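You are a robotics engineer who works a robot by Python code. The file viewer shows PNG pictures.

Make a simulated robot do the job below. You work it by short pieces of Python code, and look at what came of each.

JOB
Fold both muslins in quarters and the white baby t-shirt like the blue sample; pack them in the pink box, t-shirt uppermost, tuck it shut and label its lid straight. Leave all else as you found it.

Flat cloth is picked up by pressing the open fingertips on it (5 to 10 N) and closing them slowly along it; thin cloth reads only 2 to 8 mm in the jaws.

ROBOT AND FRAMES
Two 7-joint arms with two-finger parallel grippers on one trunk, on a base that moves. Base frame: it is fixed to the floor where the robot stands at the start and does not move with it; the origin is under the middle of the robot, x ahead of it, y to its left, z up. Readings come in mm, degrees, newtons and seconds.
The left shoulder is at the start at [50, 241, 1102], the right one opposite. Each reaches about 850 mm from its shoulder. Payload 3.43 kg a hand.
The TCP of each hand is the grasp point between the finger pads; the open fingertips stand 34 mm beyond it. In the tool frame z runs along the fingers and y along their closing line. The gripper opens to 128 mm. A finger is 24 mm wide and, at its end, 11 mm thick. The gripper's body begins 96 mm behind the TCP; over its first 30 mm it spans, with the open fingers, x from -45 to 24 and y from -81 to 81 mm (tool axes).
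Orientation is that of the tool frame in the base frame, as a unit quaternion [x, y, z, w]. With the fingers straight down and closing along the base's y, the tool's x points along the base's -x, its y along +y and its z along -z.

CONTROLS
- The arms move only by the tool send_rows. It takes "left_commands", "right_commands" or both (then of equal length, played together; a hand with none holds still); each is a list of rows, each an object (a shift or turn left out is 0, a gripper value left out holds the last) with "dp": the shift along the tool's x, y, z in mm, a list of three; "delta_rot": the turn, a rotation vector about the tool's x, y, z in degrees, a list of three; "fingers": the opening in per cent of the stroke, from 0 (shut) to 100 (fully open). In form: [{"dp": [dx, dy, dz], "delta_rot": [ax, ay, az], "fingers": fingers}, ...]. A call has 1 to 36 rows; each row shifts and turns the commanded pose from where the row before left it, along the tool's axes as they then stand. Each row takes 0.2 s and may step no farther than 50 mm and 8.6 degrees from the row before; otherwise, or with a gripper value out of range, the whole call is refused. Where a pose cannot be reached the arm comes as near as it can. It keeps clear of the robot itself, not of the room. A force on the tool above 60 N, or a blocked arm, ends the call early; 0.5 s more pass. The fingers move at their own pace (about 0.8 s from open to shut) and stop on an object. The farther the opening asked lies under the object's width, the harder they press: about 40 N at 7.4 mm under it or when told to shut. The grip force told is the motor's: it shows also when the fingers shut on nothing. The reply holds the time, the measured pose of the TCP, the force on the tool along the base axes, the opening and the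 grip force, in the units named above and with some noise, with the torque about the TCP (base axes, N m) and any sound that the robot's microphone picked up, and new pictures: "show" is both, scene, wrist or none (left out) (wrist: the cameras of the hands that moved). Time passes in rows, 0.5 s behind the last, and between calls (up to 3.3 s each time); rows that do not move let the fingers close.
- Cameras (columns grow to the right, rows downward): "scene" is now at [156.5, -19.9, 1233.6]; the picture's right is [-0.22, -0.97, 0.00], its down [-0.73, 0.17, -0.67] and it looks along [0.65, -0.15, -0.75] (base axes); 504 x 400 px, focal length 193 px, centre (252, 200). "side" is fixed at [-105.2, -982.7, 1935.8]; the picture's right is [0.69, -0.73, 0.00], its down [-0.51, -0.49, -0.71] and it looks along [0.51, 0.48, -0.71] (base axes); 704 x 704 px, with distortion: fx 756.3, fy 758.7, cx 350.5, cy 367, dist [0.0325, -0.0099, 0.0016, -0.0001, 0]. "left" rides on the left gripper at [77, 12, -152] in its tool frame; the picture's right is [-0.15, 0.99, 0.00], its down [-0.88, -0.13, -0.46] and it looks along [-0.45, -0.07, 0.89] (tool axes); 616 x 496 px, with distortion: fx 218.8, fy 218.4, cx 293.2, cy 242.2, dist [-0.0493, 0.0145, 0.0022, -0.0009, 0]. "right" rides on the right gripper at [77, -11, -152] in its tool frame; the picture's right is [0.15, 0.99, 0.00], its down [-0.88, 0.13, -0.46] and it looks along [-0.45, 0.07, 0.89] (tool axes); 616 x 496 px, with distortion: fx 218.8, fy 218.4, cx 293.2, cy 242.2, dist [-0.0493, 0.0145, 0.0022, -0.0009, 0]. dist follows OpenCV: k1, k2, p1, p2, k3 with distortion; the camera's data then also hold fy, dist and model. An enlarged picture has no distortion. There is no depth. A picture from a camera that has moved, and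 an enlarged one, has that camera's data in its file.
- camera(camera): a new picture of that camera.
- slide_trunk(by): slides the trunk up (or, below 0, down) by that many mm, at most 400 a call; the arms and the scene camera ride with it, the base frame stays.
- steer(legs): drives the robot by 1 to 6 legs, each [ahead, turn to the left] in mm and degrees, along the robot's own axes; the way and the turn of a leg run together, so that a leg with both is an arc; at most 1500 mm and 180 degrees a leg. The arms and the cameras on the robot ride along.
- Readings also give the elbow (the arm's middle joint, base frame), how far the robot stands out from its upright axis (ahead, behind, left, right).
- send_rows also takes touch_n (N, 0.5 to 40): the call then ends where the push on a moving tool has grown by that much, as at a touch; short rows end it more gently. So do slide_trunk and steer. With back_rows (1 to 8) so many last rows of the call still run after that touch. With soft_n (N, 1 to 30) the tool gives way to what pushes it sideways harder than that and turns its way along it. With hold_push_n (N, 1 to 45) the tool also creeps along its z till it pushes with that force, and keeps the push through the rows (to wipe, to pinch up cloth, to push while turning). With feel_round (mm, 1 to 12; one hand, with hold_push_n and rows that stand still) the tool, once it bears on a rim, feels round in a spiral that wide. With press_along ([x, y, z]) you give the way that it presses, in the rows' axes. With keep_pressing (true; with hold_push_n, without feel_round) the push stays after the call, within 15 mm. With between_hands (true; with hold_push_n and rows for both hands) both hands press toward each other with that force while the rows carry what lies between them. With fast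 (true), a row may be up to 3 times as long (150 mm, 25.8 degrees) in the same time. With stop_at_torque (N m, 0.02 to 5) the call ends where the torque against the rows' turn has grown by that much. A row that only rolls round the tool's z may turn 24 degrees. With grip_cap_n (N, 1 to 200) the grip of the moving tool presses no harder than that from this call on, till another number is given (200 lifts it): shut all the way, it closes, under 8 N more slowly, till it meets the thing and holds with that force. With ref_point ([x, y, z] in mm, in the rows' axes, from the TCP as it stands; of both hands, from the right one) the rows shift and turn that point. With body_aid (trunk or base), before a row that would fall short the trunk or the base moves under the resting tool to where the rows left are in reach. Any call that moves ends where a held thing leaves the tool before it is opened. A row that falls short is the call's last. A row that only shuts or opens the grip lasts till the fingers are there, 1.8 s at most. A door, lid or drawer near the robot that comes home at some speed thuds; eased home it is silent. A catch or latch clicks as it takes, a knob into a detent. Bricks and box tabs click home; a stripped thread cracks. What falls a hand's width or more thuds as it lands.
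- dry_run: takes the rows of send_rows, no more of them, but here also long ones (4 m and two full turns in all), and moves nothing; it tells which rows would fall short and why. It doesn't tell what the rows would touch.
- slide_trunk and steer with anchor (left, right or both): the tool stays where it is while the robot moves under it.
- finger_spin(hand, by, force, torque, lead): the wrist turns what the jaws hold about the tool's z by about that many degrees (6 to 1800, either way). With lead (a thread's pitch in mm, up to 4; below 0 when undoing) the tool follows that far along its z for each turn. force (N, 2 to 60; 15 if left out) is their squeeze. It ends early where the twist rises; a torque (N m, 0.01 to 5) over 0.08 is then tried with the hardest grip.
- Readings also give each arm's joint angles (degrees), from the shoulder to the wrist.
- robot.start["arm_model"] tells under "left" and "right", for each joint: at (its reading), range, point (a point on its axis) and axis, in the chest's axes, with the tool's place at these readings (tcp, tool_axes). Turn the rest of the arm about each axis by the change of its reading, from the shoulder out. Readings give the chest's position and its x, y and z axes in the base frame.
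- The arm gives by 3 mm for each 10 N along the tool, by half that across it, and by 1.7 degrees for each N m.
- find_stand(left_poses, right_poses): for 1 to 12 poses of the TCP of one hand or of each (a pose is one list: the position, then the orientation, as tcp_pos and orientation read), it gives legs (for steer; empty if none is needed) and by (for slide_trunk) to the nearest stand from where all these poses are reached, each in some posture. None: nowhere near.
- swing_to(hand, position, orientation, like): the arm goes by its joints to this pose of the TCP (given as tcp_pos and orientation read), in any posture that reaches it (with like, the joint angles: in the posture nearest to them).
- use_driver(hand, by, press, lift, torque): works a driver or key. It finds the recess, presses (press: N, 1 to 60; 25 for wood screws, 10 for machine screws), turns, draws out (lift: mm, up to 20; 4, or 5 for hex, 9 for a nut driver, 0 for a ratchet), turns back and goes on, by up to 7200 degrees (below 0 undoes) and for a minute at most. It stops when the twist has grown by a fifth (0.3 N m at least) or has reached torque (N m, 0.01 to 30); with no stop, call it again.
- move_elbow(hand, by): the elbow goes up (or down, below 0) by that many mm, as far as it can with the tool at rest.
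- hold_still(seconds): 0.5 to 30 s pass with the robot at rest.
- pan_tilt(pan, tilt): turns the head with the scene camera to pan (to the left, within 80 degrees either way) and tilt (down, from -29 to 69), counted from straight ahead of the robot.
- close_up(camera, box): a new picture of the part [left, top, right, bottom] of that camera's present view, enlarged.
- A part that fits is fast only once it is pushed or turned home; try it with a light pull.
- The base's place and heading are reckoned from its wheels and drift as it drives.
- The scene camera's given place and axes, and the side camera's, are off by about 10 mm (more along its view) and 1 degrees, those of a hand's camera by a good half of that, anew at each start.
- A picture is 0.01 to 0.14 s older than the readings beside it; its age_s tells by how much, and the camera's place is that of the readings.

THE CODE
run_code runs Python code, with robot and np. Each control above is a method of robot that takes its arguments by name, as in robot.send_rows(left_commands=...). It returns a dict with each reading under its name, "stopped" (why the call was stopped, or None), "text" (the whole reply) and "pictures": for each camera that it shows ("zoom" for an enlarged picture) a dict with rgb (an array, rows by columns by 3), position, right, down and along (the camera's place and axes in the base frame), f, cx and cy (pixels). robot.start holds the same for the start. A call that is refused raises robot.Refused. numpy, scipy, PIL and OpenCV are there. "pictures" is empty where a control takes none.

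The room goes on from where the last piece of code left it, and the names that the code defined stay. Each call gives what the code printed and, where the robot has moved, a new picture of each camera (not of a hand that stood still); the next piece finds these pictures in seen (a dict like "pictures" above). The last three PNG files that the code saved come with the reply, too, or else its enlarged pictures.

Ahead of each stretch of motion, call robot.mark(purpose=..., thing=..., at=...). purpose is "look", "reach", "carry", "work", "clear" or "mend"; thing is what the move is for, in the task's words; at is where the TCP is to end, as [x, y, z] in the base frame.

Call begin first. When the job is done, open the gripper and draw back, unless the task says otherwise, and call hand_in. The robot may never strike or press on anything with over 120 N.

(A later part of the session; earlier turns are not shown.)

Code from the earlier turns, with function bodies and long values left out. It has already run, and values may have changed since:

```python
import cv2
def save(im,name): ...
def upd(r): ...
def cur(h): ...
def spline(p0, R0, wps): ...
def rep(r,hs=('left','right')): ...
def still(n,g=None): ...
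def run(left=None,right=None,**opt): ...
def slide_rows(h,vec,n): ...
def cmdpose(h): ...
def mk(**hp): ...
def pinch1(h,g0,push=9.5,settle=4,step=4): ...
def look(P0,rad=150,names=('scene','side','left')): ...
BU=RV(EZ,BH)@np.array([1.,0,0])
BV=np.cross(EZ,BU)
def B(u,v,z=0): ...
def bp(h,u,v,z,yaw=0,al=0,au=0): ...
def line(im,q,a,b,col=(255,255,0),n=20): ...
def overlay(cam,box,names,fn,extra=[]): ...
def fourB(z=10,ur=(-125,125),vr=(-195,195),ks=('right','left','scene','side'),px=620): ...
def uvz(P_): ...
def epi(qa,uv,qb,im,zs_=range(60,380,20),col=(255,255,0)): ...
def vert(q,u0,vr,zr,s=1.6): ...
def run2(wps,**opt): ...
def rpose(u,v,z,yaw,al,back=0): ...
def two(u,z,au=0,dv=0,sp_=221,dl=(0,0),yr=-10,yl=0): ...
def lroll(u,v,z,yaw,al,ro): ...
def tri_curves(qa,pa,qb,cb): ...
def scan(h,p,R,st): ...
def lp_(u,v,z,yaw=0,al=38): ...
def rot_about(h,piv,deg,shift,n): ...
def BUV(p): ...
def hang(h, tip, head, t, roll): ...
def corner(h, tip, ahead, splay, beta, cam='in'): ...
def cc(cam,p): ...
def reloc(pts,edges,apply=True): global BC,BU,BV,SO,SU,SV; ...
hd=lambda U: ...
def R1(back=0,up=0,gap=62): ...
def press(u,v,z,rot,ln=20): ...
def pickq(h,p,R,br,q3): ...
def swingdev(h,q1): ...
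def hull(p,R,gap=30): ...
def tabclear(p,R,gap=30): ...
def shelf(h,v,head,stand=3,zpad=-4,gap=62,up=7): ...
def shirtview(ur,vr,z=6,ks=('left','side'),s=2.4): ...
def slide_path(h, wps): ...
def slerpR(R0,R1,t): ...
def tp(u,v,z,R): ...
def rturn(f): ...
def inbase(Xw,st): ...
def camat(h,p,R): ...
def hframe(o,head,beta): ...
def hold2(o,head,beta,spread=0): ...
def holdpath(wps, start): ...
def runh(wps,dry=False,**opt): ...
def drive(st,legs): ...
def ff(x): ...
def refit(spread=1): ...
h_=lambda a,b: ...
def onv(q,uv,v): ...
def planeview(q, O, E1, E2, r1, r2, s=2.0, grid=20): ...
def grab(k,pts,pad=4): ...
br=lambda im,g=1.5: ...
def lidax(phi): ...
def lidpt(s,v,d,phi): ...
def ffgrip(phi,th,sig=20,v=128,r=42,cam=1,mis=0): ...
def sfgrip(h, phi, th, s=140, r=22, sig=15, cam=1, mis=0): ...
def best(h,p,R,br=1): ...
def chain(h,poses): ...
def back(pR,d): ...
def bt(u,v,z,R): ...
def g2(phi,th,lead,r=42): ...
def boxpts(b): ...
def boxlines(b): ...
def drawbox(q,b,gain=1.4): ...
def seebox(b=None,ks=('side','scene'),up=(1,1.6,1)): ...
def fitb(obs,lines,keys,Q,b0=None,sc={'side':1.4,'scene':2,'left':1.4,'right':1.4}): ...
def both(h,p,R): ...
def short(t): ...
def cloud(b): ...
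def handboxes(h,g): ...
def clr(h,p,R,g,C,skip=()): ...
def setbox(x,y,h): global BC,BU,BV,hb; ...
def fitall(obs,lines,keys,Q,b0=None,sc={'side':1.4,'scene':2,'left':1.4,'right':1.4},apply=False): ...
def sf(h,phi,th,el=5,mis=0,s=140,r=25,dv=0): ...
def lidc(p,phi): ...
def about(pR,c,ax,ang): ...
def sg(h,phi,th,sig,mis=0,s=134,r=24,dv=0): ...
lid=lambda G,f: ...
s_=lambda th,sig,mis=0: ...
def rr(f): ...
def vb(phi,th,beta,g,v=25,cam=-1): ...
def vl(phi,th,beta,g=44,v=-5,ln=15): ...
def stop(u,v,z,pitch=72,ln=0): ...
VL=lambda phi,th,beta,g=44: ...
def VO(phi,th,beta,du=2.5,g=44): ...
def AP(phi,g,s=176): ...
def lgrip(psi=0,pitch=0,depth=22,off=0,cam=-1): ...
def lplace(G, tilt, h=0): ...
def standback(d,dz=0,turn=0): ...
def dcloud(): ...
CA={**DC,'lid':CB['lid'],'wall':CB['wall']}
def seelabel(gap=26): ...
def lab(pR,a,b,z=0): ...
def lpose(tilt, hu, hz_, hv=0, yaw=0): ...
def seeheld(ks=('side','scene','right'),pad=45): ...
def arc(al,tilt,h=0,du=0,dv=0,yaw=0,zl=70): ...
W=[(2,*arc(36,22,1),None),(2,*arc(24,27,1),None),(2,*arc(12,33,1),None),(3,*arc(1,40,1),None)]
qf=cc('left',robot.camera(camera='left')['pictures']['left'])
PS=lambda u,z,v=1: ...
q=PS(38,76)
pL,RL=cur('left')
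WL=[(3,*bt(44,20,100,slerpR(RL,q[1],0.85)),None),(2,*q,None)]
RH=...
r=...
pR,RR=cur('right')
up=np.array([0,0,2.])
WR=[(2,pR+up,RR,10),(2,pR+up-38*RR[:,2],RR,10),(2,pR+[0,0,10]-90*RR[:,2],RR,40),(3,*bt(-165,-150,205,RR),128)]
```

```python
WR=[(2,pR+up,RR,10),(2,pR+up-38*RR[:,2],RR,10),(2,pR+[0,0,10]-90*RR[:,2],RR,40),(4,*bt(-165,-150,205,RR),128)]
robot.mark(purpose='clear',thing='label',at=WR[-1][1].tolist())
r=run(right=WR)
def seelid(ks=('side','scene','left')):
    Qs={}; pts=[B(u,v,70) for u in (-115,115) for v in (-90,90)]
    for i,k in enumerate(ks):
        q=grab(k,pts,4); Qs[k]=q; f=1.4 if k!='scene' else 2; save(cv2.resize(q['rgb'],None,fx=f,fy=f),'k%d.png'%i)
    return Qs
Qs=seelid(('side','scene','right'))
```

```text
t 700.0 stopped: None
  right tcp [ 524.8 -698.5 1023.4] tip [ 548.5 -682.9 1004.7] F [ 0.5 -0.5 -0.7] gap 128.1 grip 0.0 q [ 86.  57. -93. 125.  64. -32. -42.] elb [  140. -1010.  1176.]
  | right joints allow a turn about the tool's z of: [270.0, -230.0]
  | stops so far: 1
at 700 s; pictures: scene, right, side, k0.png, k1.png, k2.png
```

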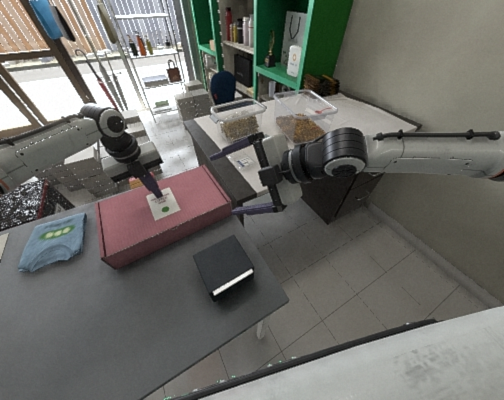

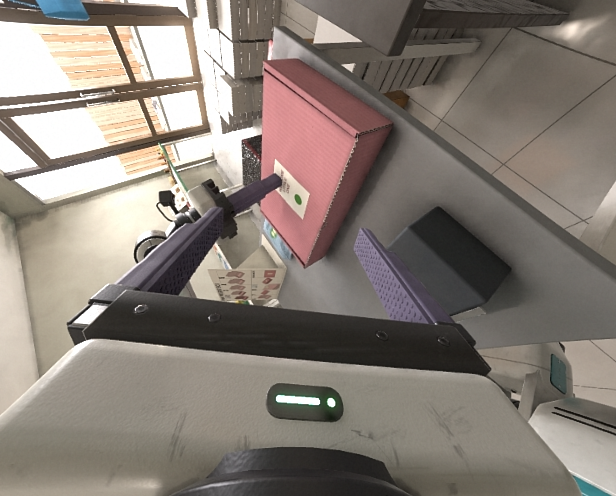

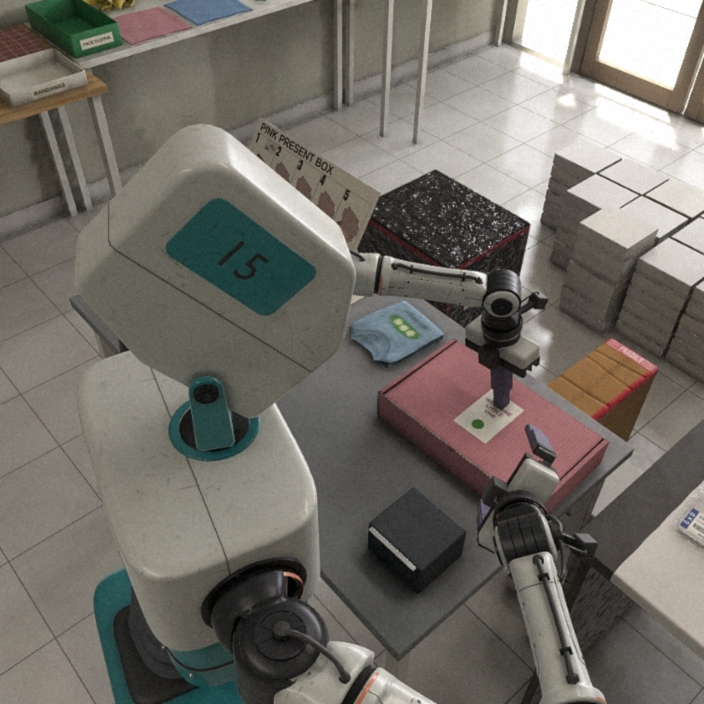

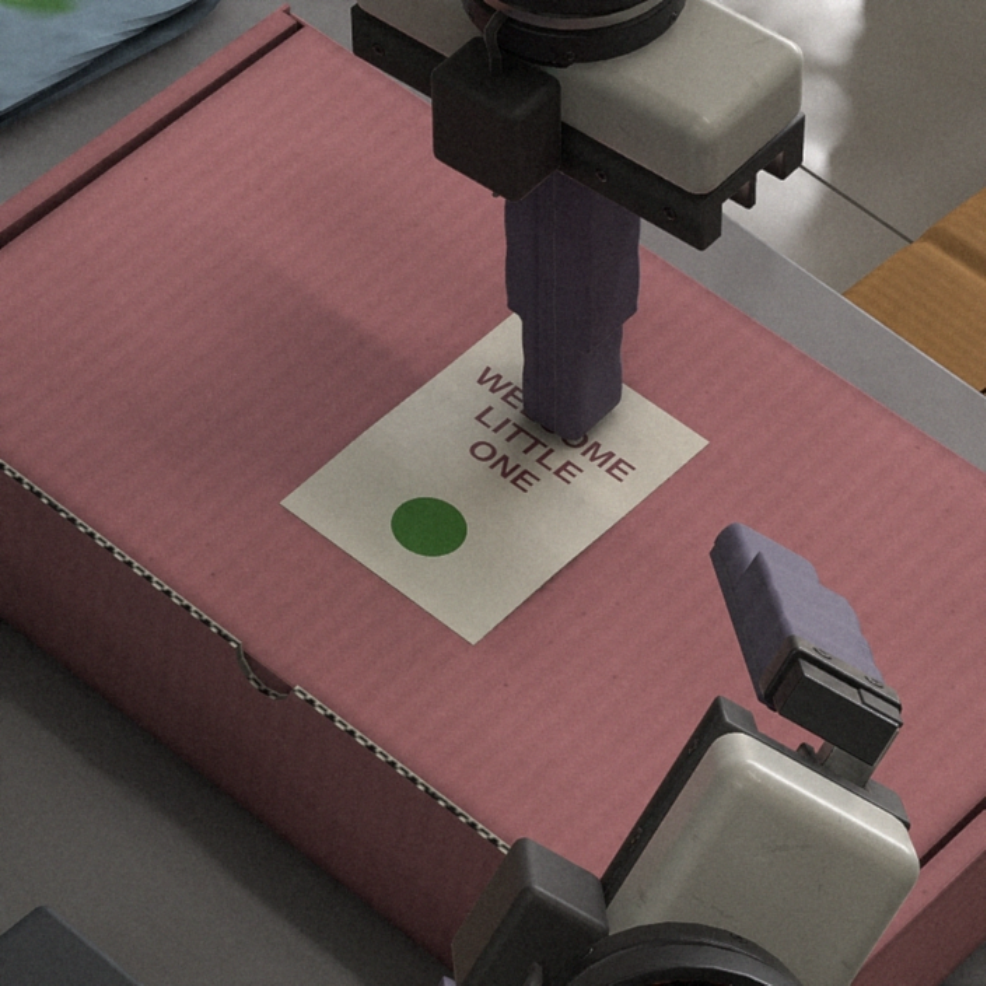

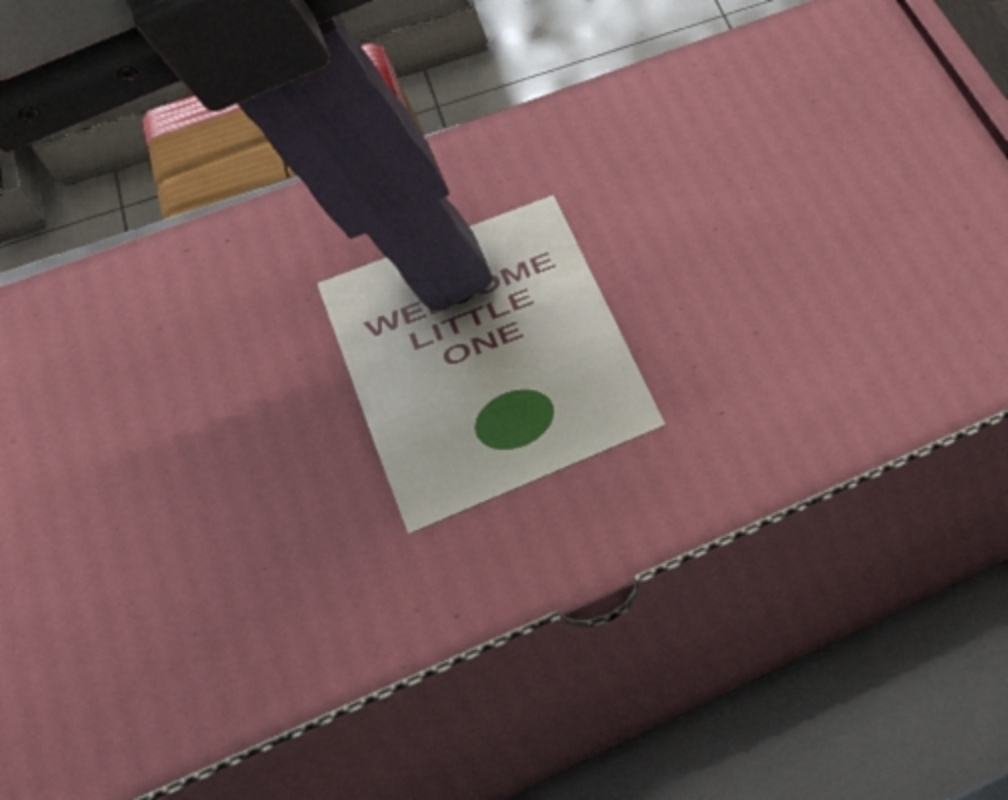

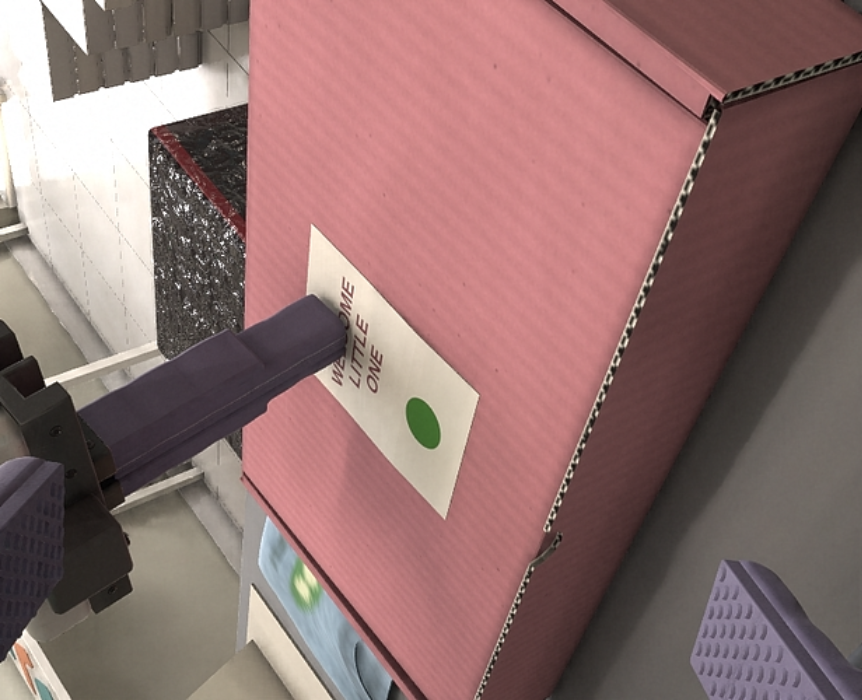

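```python
for u0,u1 in ((38,-2),(-2,-38)):
    W=[(1,*PS(u0-2,82),None),(1,*PS(u1+6,84),None),(1,*PS(u1,75),None)]
    robot.mark(purpose='work',thing='label',at=PS(u1,71)[0].tolist())
    r=run(left=W)
    if not r or r['stopped']: break
    p,R=cur('left'); r=upd(robot.send_rows(left_commands=still(6),hold_push_n=8,press_along=(R.T@[0,0,-1]).tolist())); rep(r,['left'])
    p,R=cur('left'); print(BUV(p+34*R[:,2]))
Qs=seelid(('side','scene','right'))
```

```text
t 701.1 stopped: None
  left tcp [ 717.3 -539.1  905.8] tip [ 720.7 -542.7  872.2] F [-0.2 -1.   0.5] gap 0.0 grip 0.0 q [  83.   28.  -88.   70.   82.  -79. -119.] elb [ 549. -251. 1158.]
  | left joints allow a turn about the tool's z of: [50.0, -290.0]
  | stops so far: 1
t 702.4 stopped: None
  left tcp [ 717.2 -539.2  904.1] tip [ 720.5 -542.8  870.5] F [-0.1 -0.5  8.2] gap 0.0 grip 0.2 q [  83.   27.  -88.   70.   82.  -79. -119.] elb [ 549. -252. 1157.]
  | left joints allow a turn about the tool's z of: [50.0, -290.0]
  | stops so far: 1
[-2.1  1.3 71. ]
t 703.5 stopped: None
  left tcp [ 681.2 -536.8  906.1] tip [ 684.5 -540.6  872.5] F [-0.6 -1.1 -0.2] gap 0.0 grip 0.1 q [  83.   31.  -88.   81.   81.  -79. -112.] elb [ 547. -231. 1156.]
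  | left joints allow a turn about the tool's z of: [60.0, -290.0]
  | stops so far: 1
t 704.8 stopped: None
  left tcp [ 681.1 -536.9  903.2] tip [ 684.3 -540.8  869.6] F [-1.   0.2  8.4] gap 0.0 grip 0.5 q [  82.   31.  -88.   81.   81.  -79. -112.] elb [ 547. -232. 1154.]
  | left joints allow a turn about the tool's z of: [60.0, -290.0]
  | stops so far: 1
[-38.3   0.9  70.1]
at 705 s; pictures: scene, left, side, k0.png, k1.png, k2.png
```

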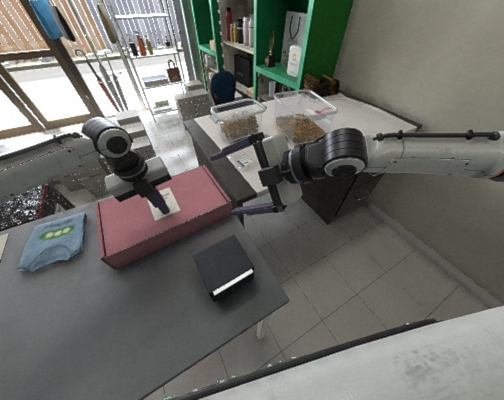

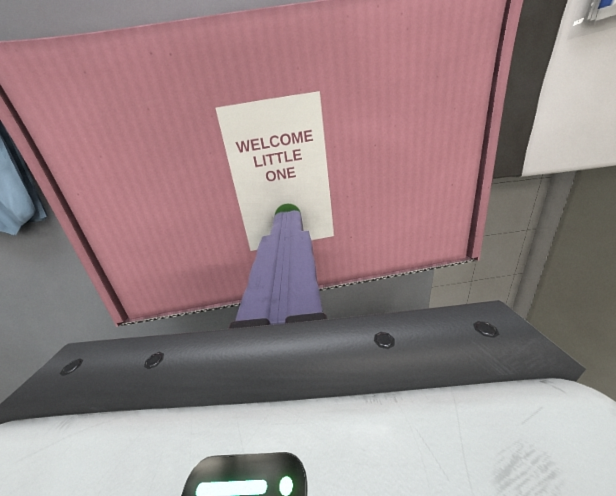

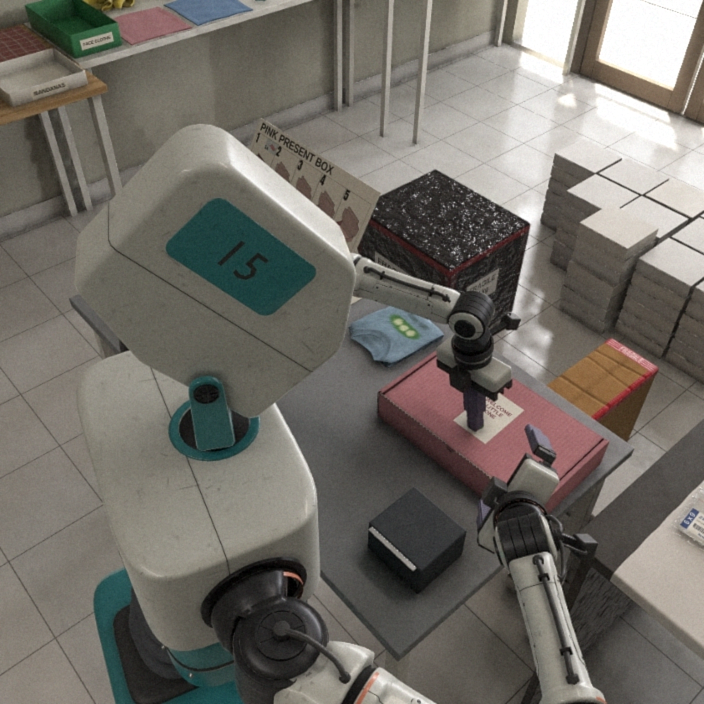

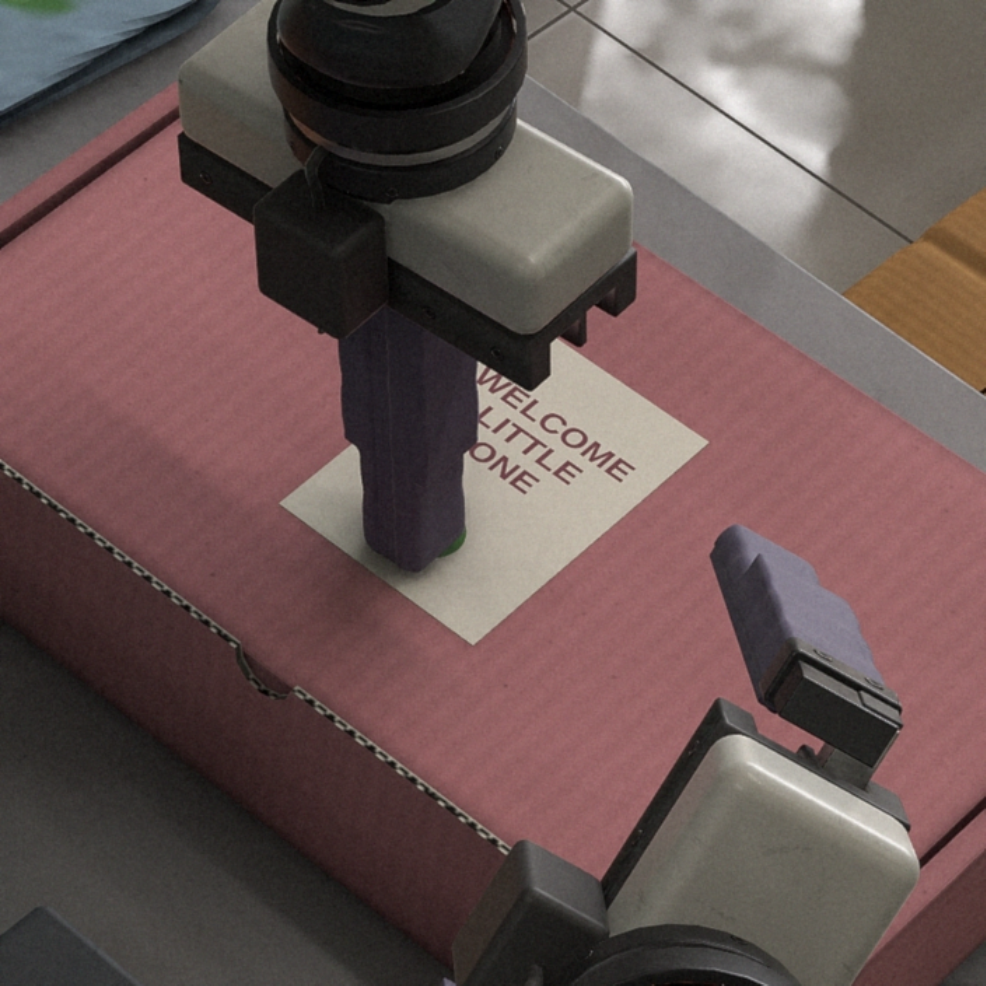

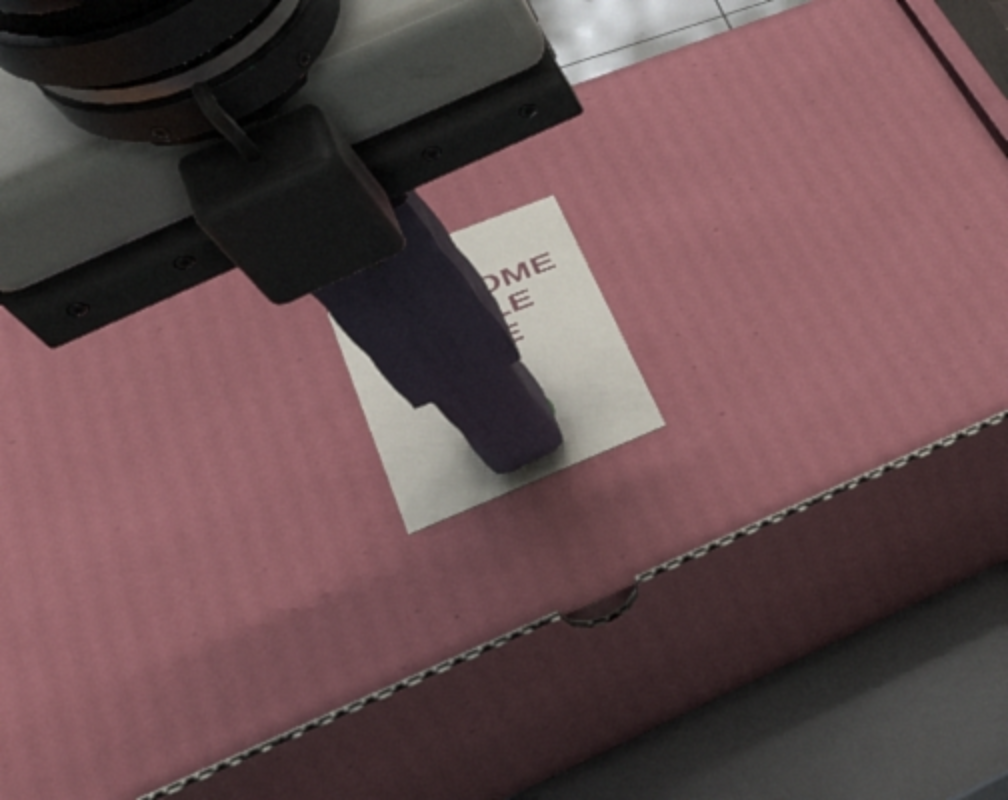

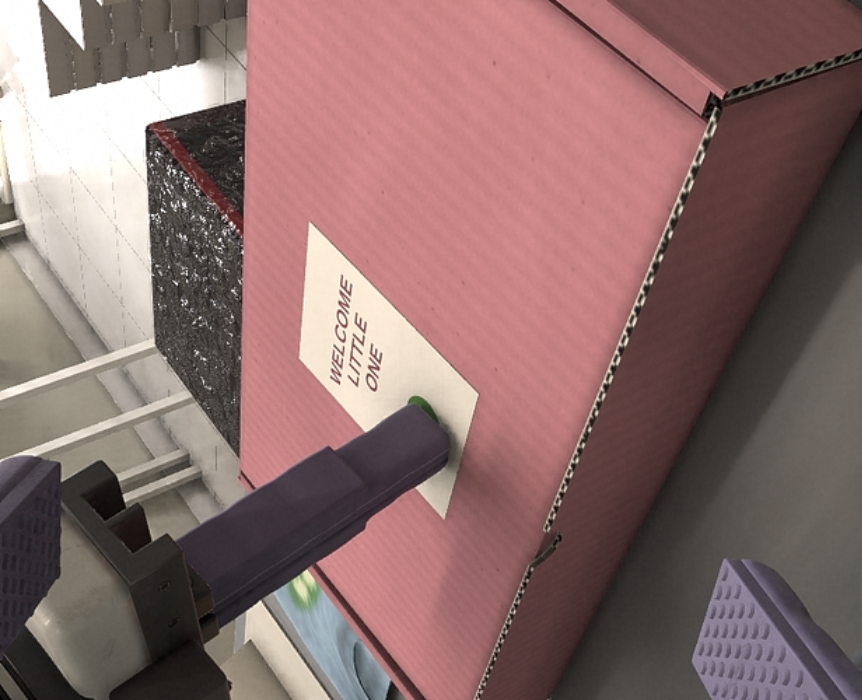

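```python
pL,RL=cur('left'); R2=stop(0,0,0,68,12)[1]
W=[(2,pL+[0,0,32],RL,None),(5,*bt(-120,150,190,R2),128)]
robot.mark(purpose='clear',thing='pink box',at=W[-1][1].tolist())
r=run(left=W)
Qf={}
cs=[B(u,v,z) for u in (-115,115) for v in (-190,190) for z in (0,72)]
for k in ('side','scene','left','right'): Qf[k]=grab(k,cs,4)
save(cv2.resize(Qf['side']['rgb'],None,fx=1.4,fy=1.4),'k0.png')
save(planeview(Qf['scene'],B(0,0,70),-BV,BU,(-200,200),(-125,125),2.4),'k1.png')
save(planeview(Qf['side'],B(0,0,70),-BV,BU,(-200,200),(-125,125),2.4),'k2.png')
```

```text
TOO LONG {'left_commands': (np.float64(60.0), np.float64(3.4), 7)}
at 705 s; pictures: k0.png, k1.png, k2.png
```

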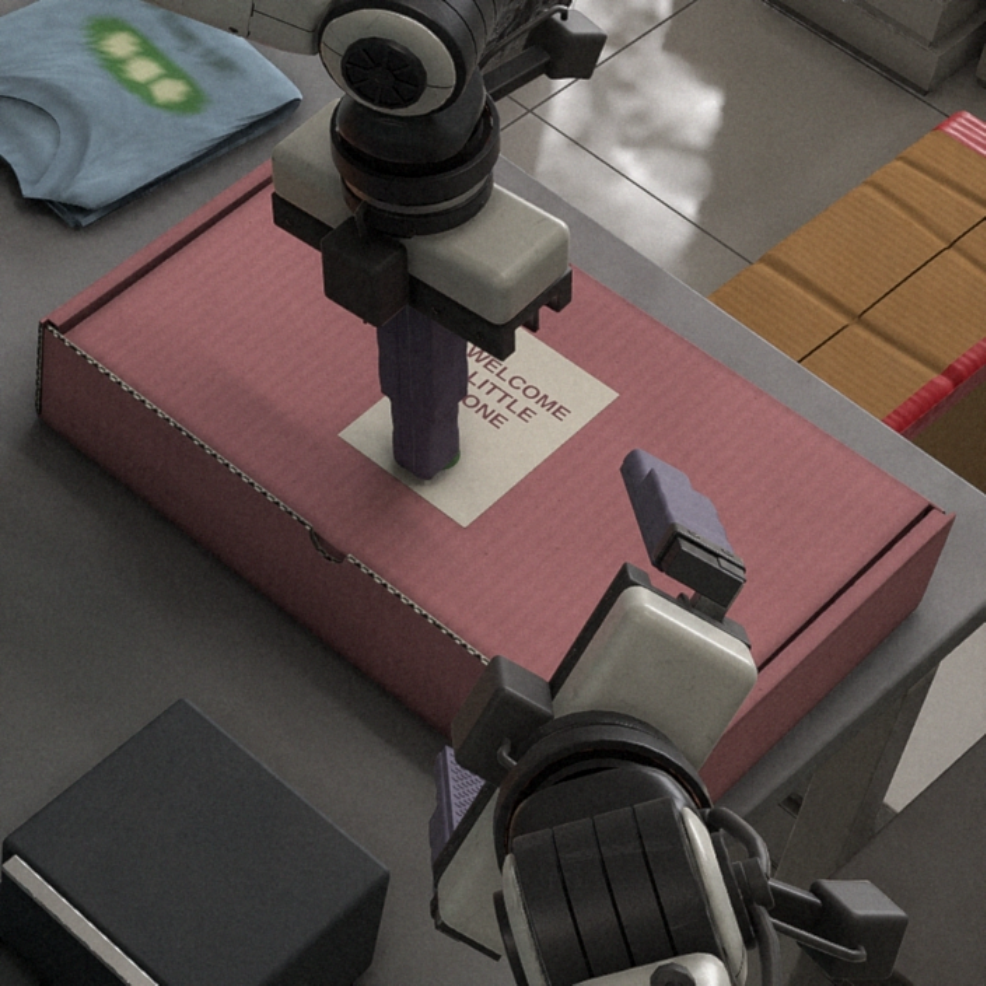

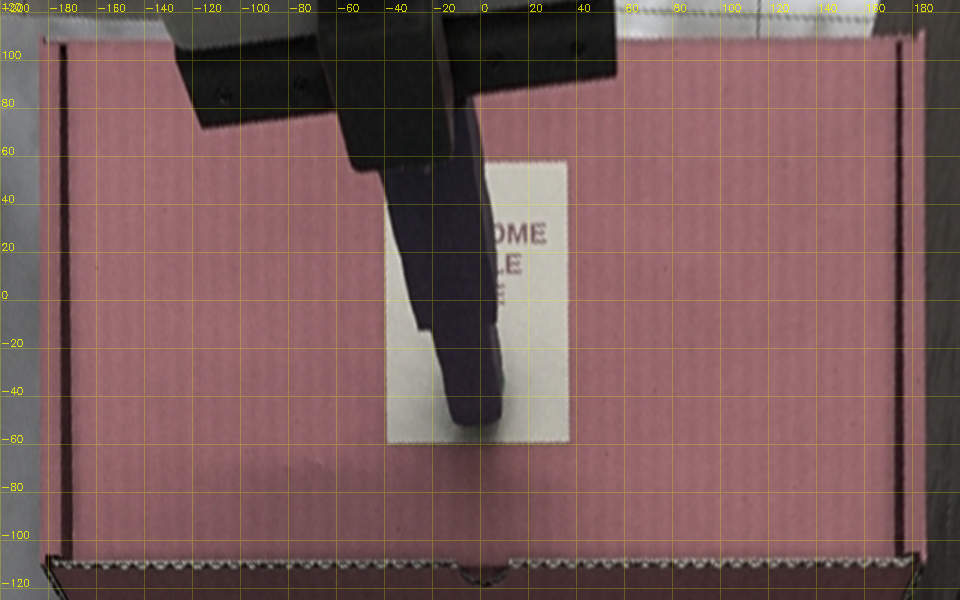

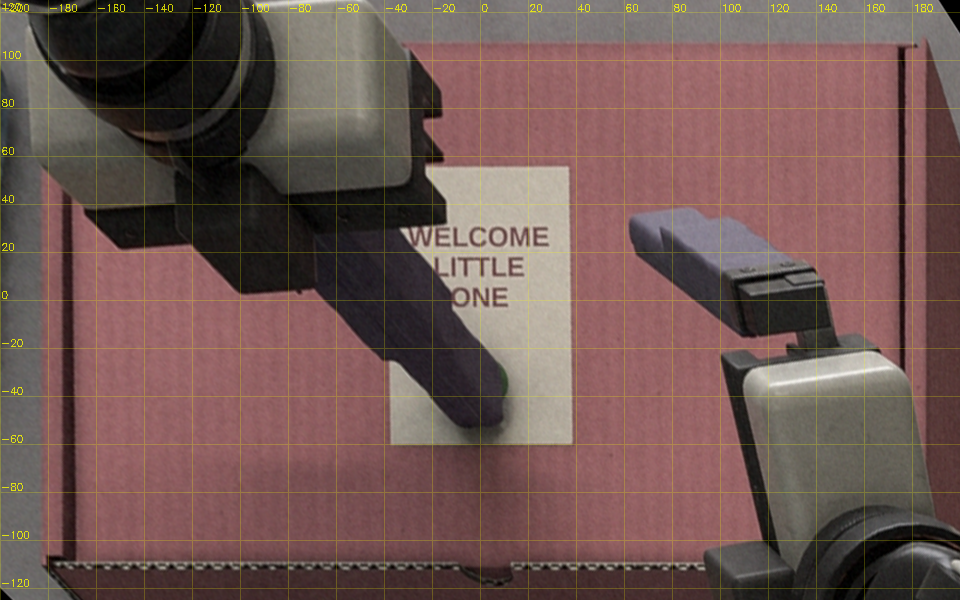

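```python
W=[(2,pL+[0,0,32],RL,None),(7,*bt(-120,150,190,R2),128)]
robot.mark(purpose='clear',thing='pink box',at=W[-1][1].tolist())
r=run(left=W)
for k in ('side','scene','left','right'): Qf[k]=grab(k,cs,4)
save(cv2.resize(Qf['side']['rgb'],None,fx=1.4,fy=1.4),'k0.png')
save(planeview(Qf['scene'],B(0,0,70),-BV,BU,(-200,200),(-125,125),2.4),'k1.png')
save(cv2.resize(grab('right',[B(u,v,70) for u in (-115,115) for v in (-90,90)],4)['rgb'],None,fx=1.4,fy=1.4),'k2.png')
```

```text
t 707.1 stopped: None
  left tcp [ 600.3 -378.9 1019.1] tip [ 612.2 -386.9  988.3] F [-0.4 -1.1 -0.5] gap 128.1 grip 0.2 q [  91.   73.  -82.  132.   78.  -80. -105.] elb [ 449.9  -33.  1195. ]
  | left joints allow a turn about the tool's z of: [60.0, -270.0]
  | stops so far: 1
at 707 s; pictures: scene, left, side, k0.png, k1.png, k2.png
```

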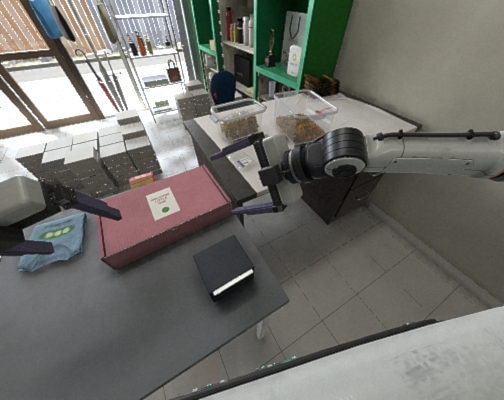

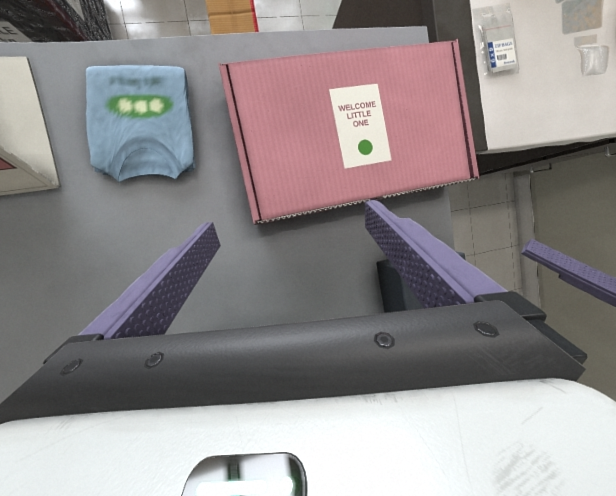

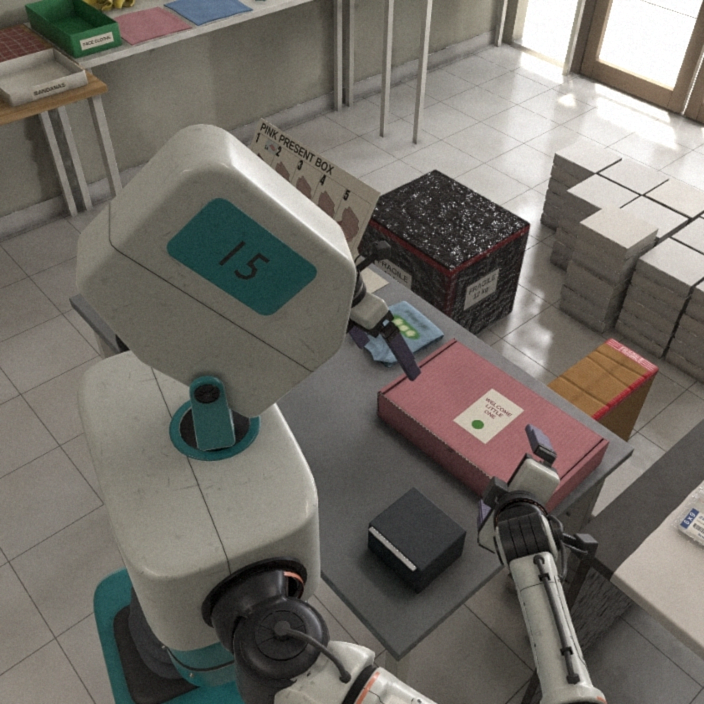

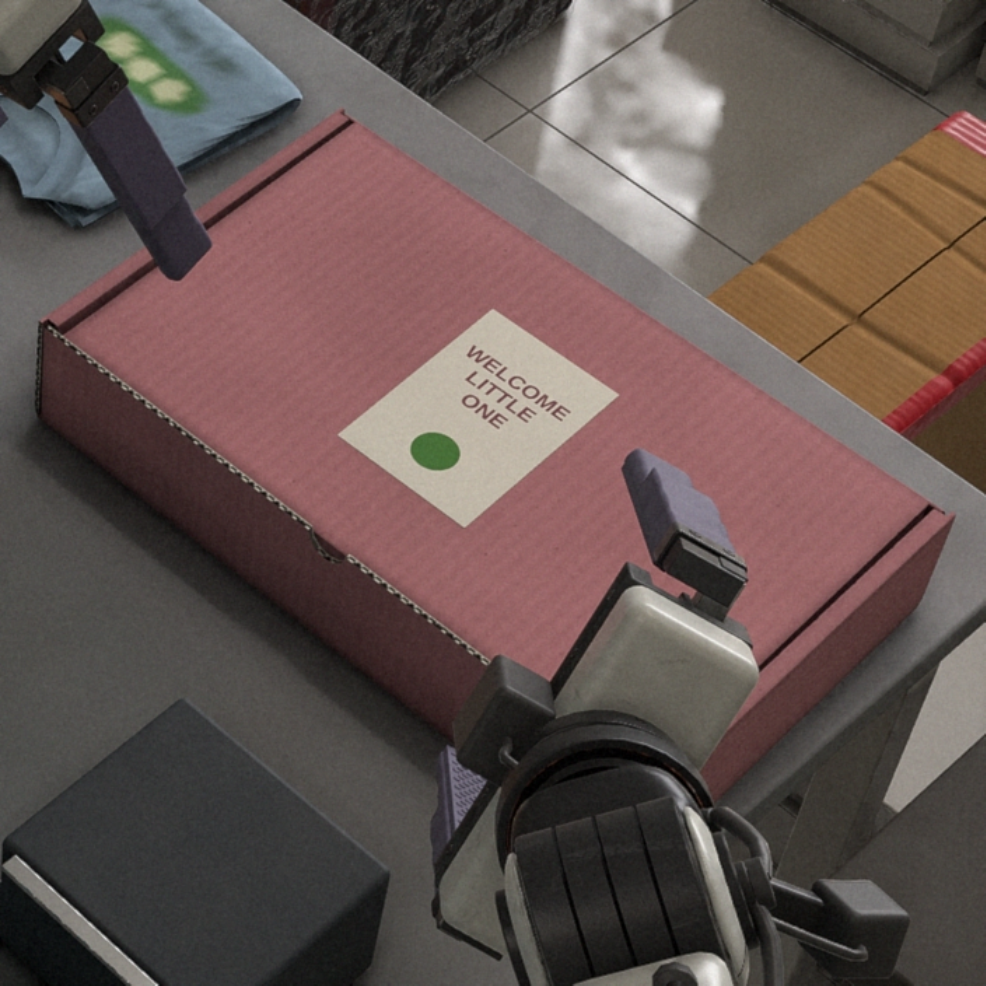

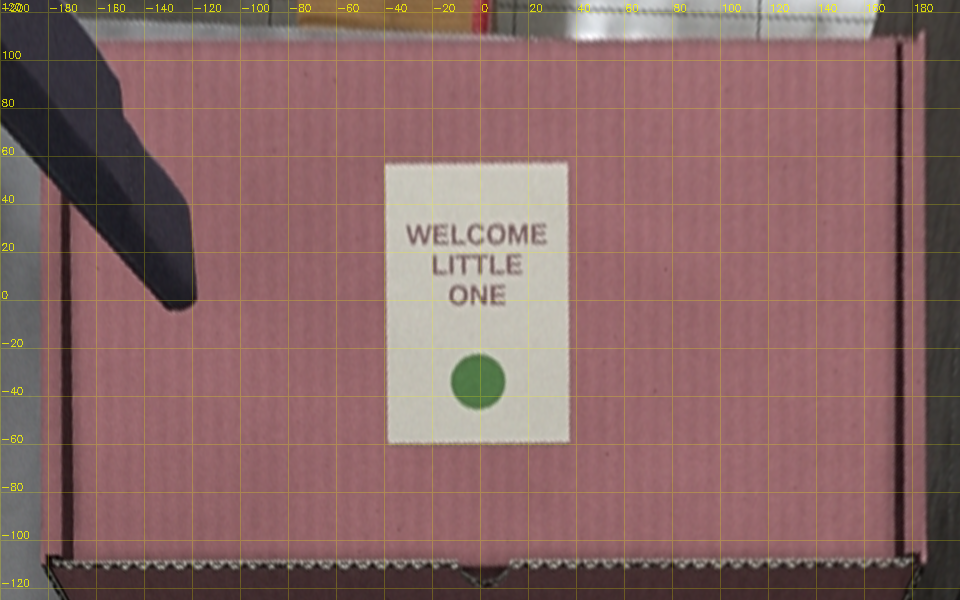

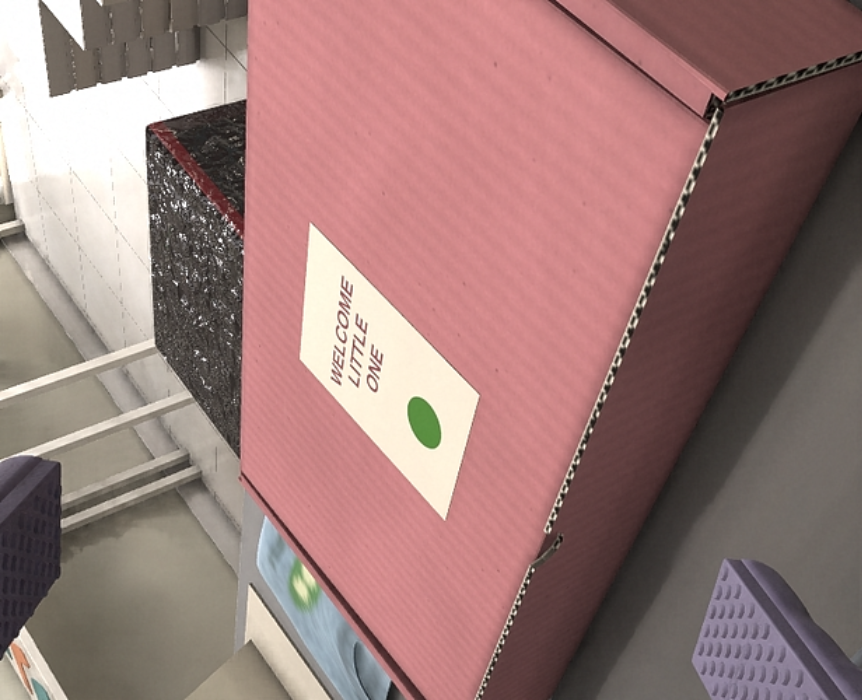

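Request:
hand_in()

```text
Handed in.
```

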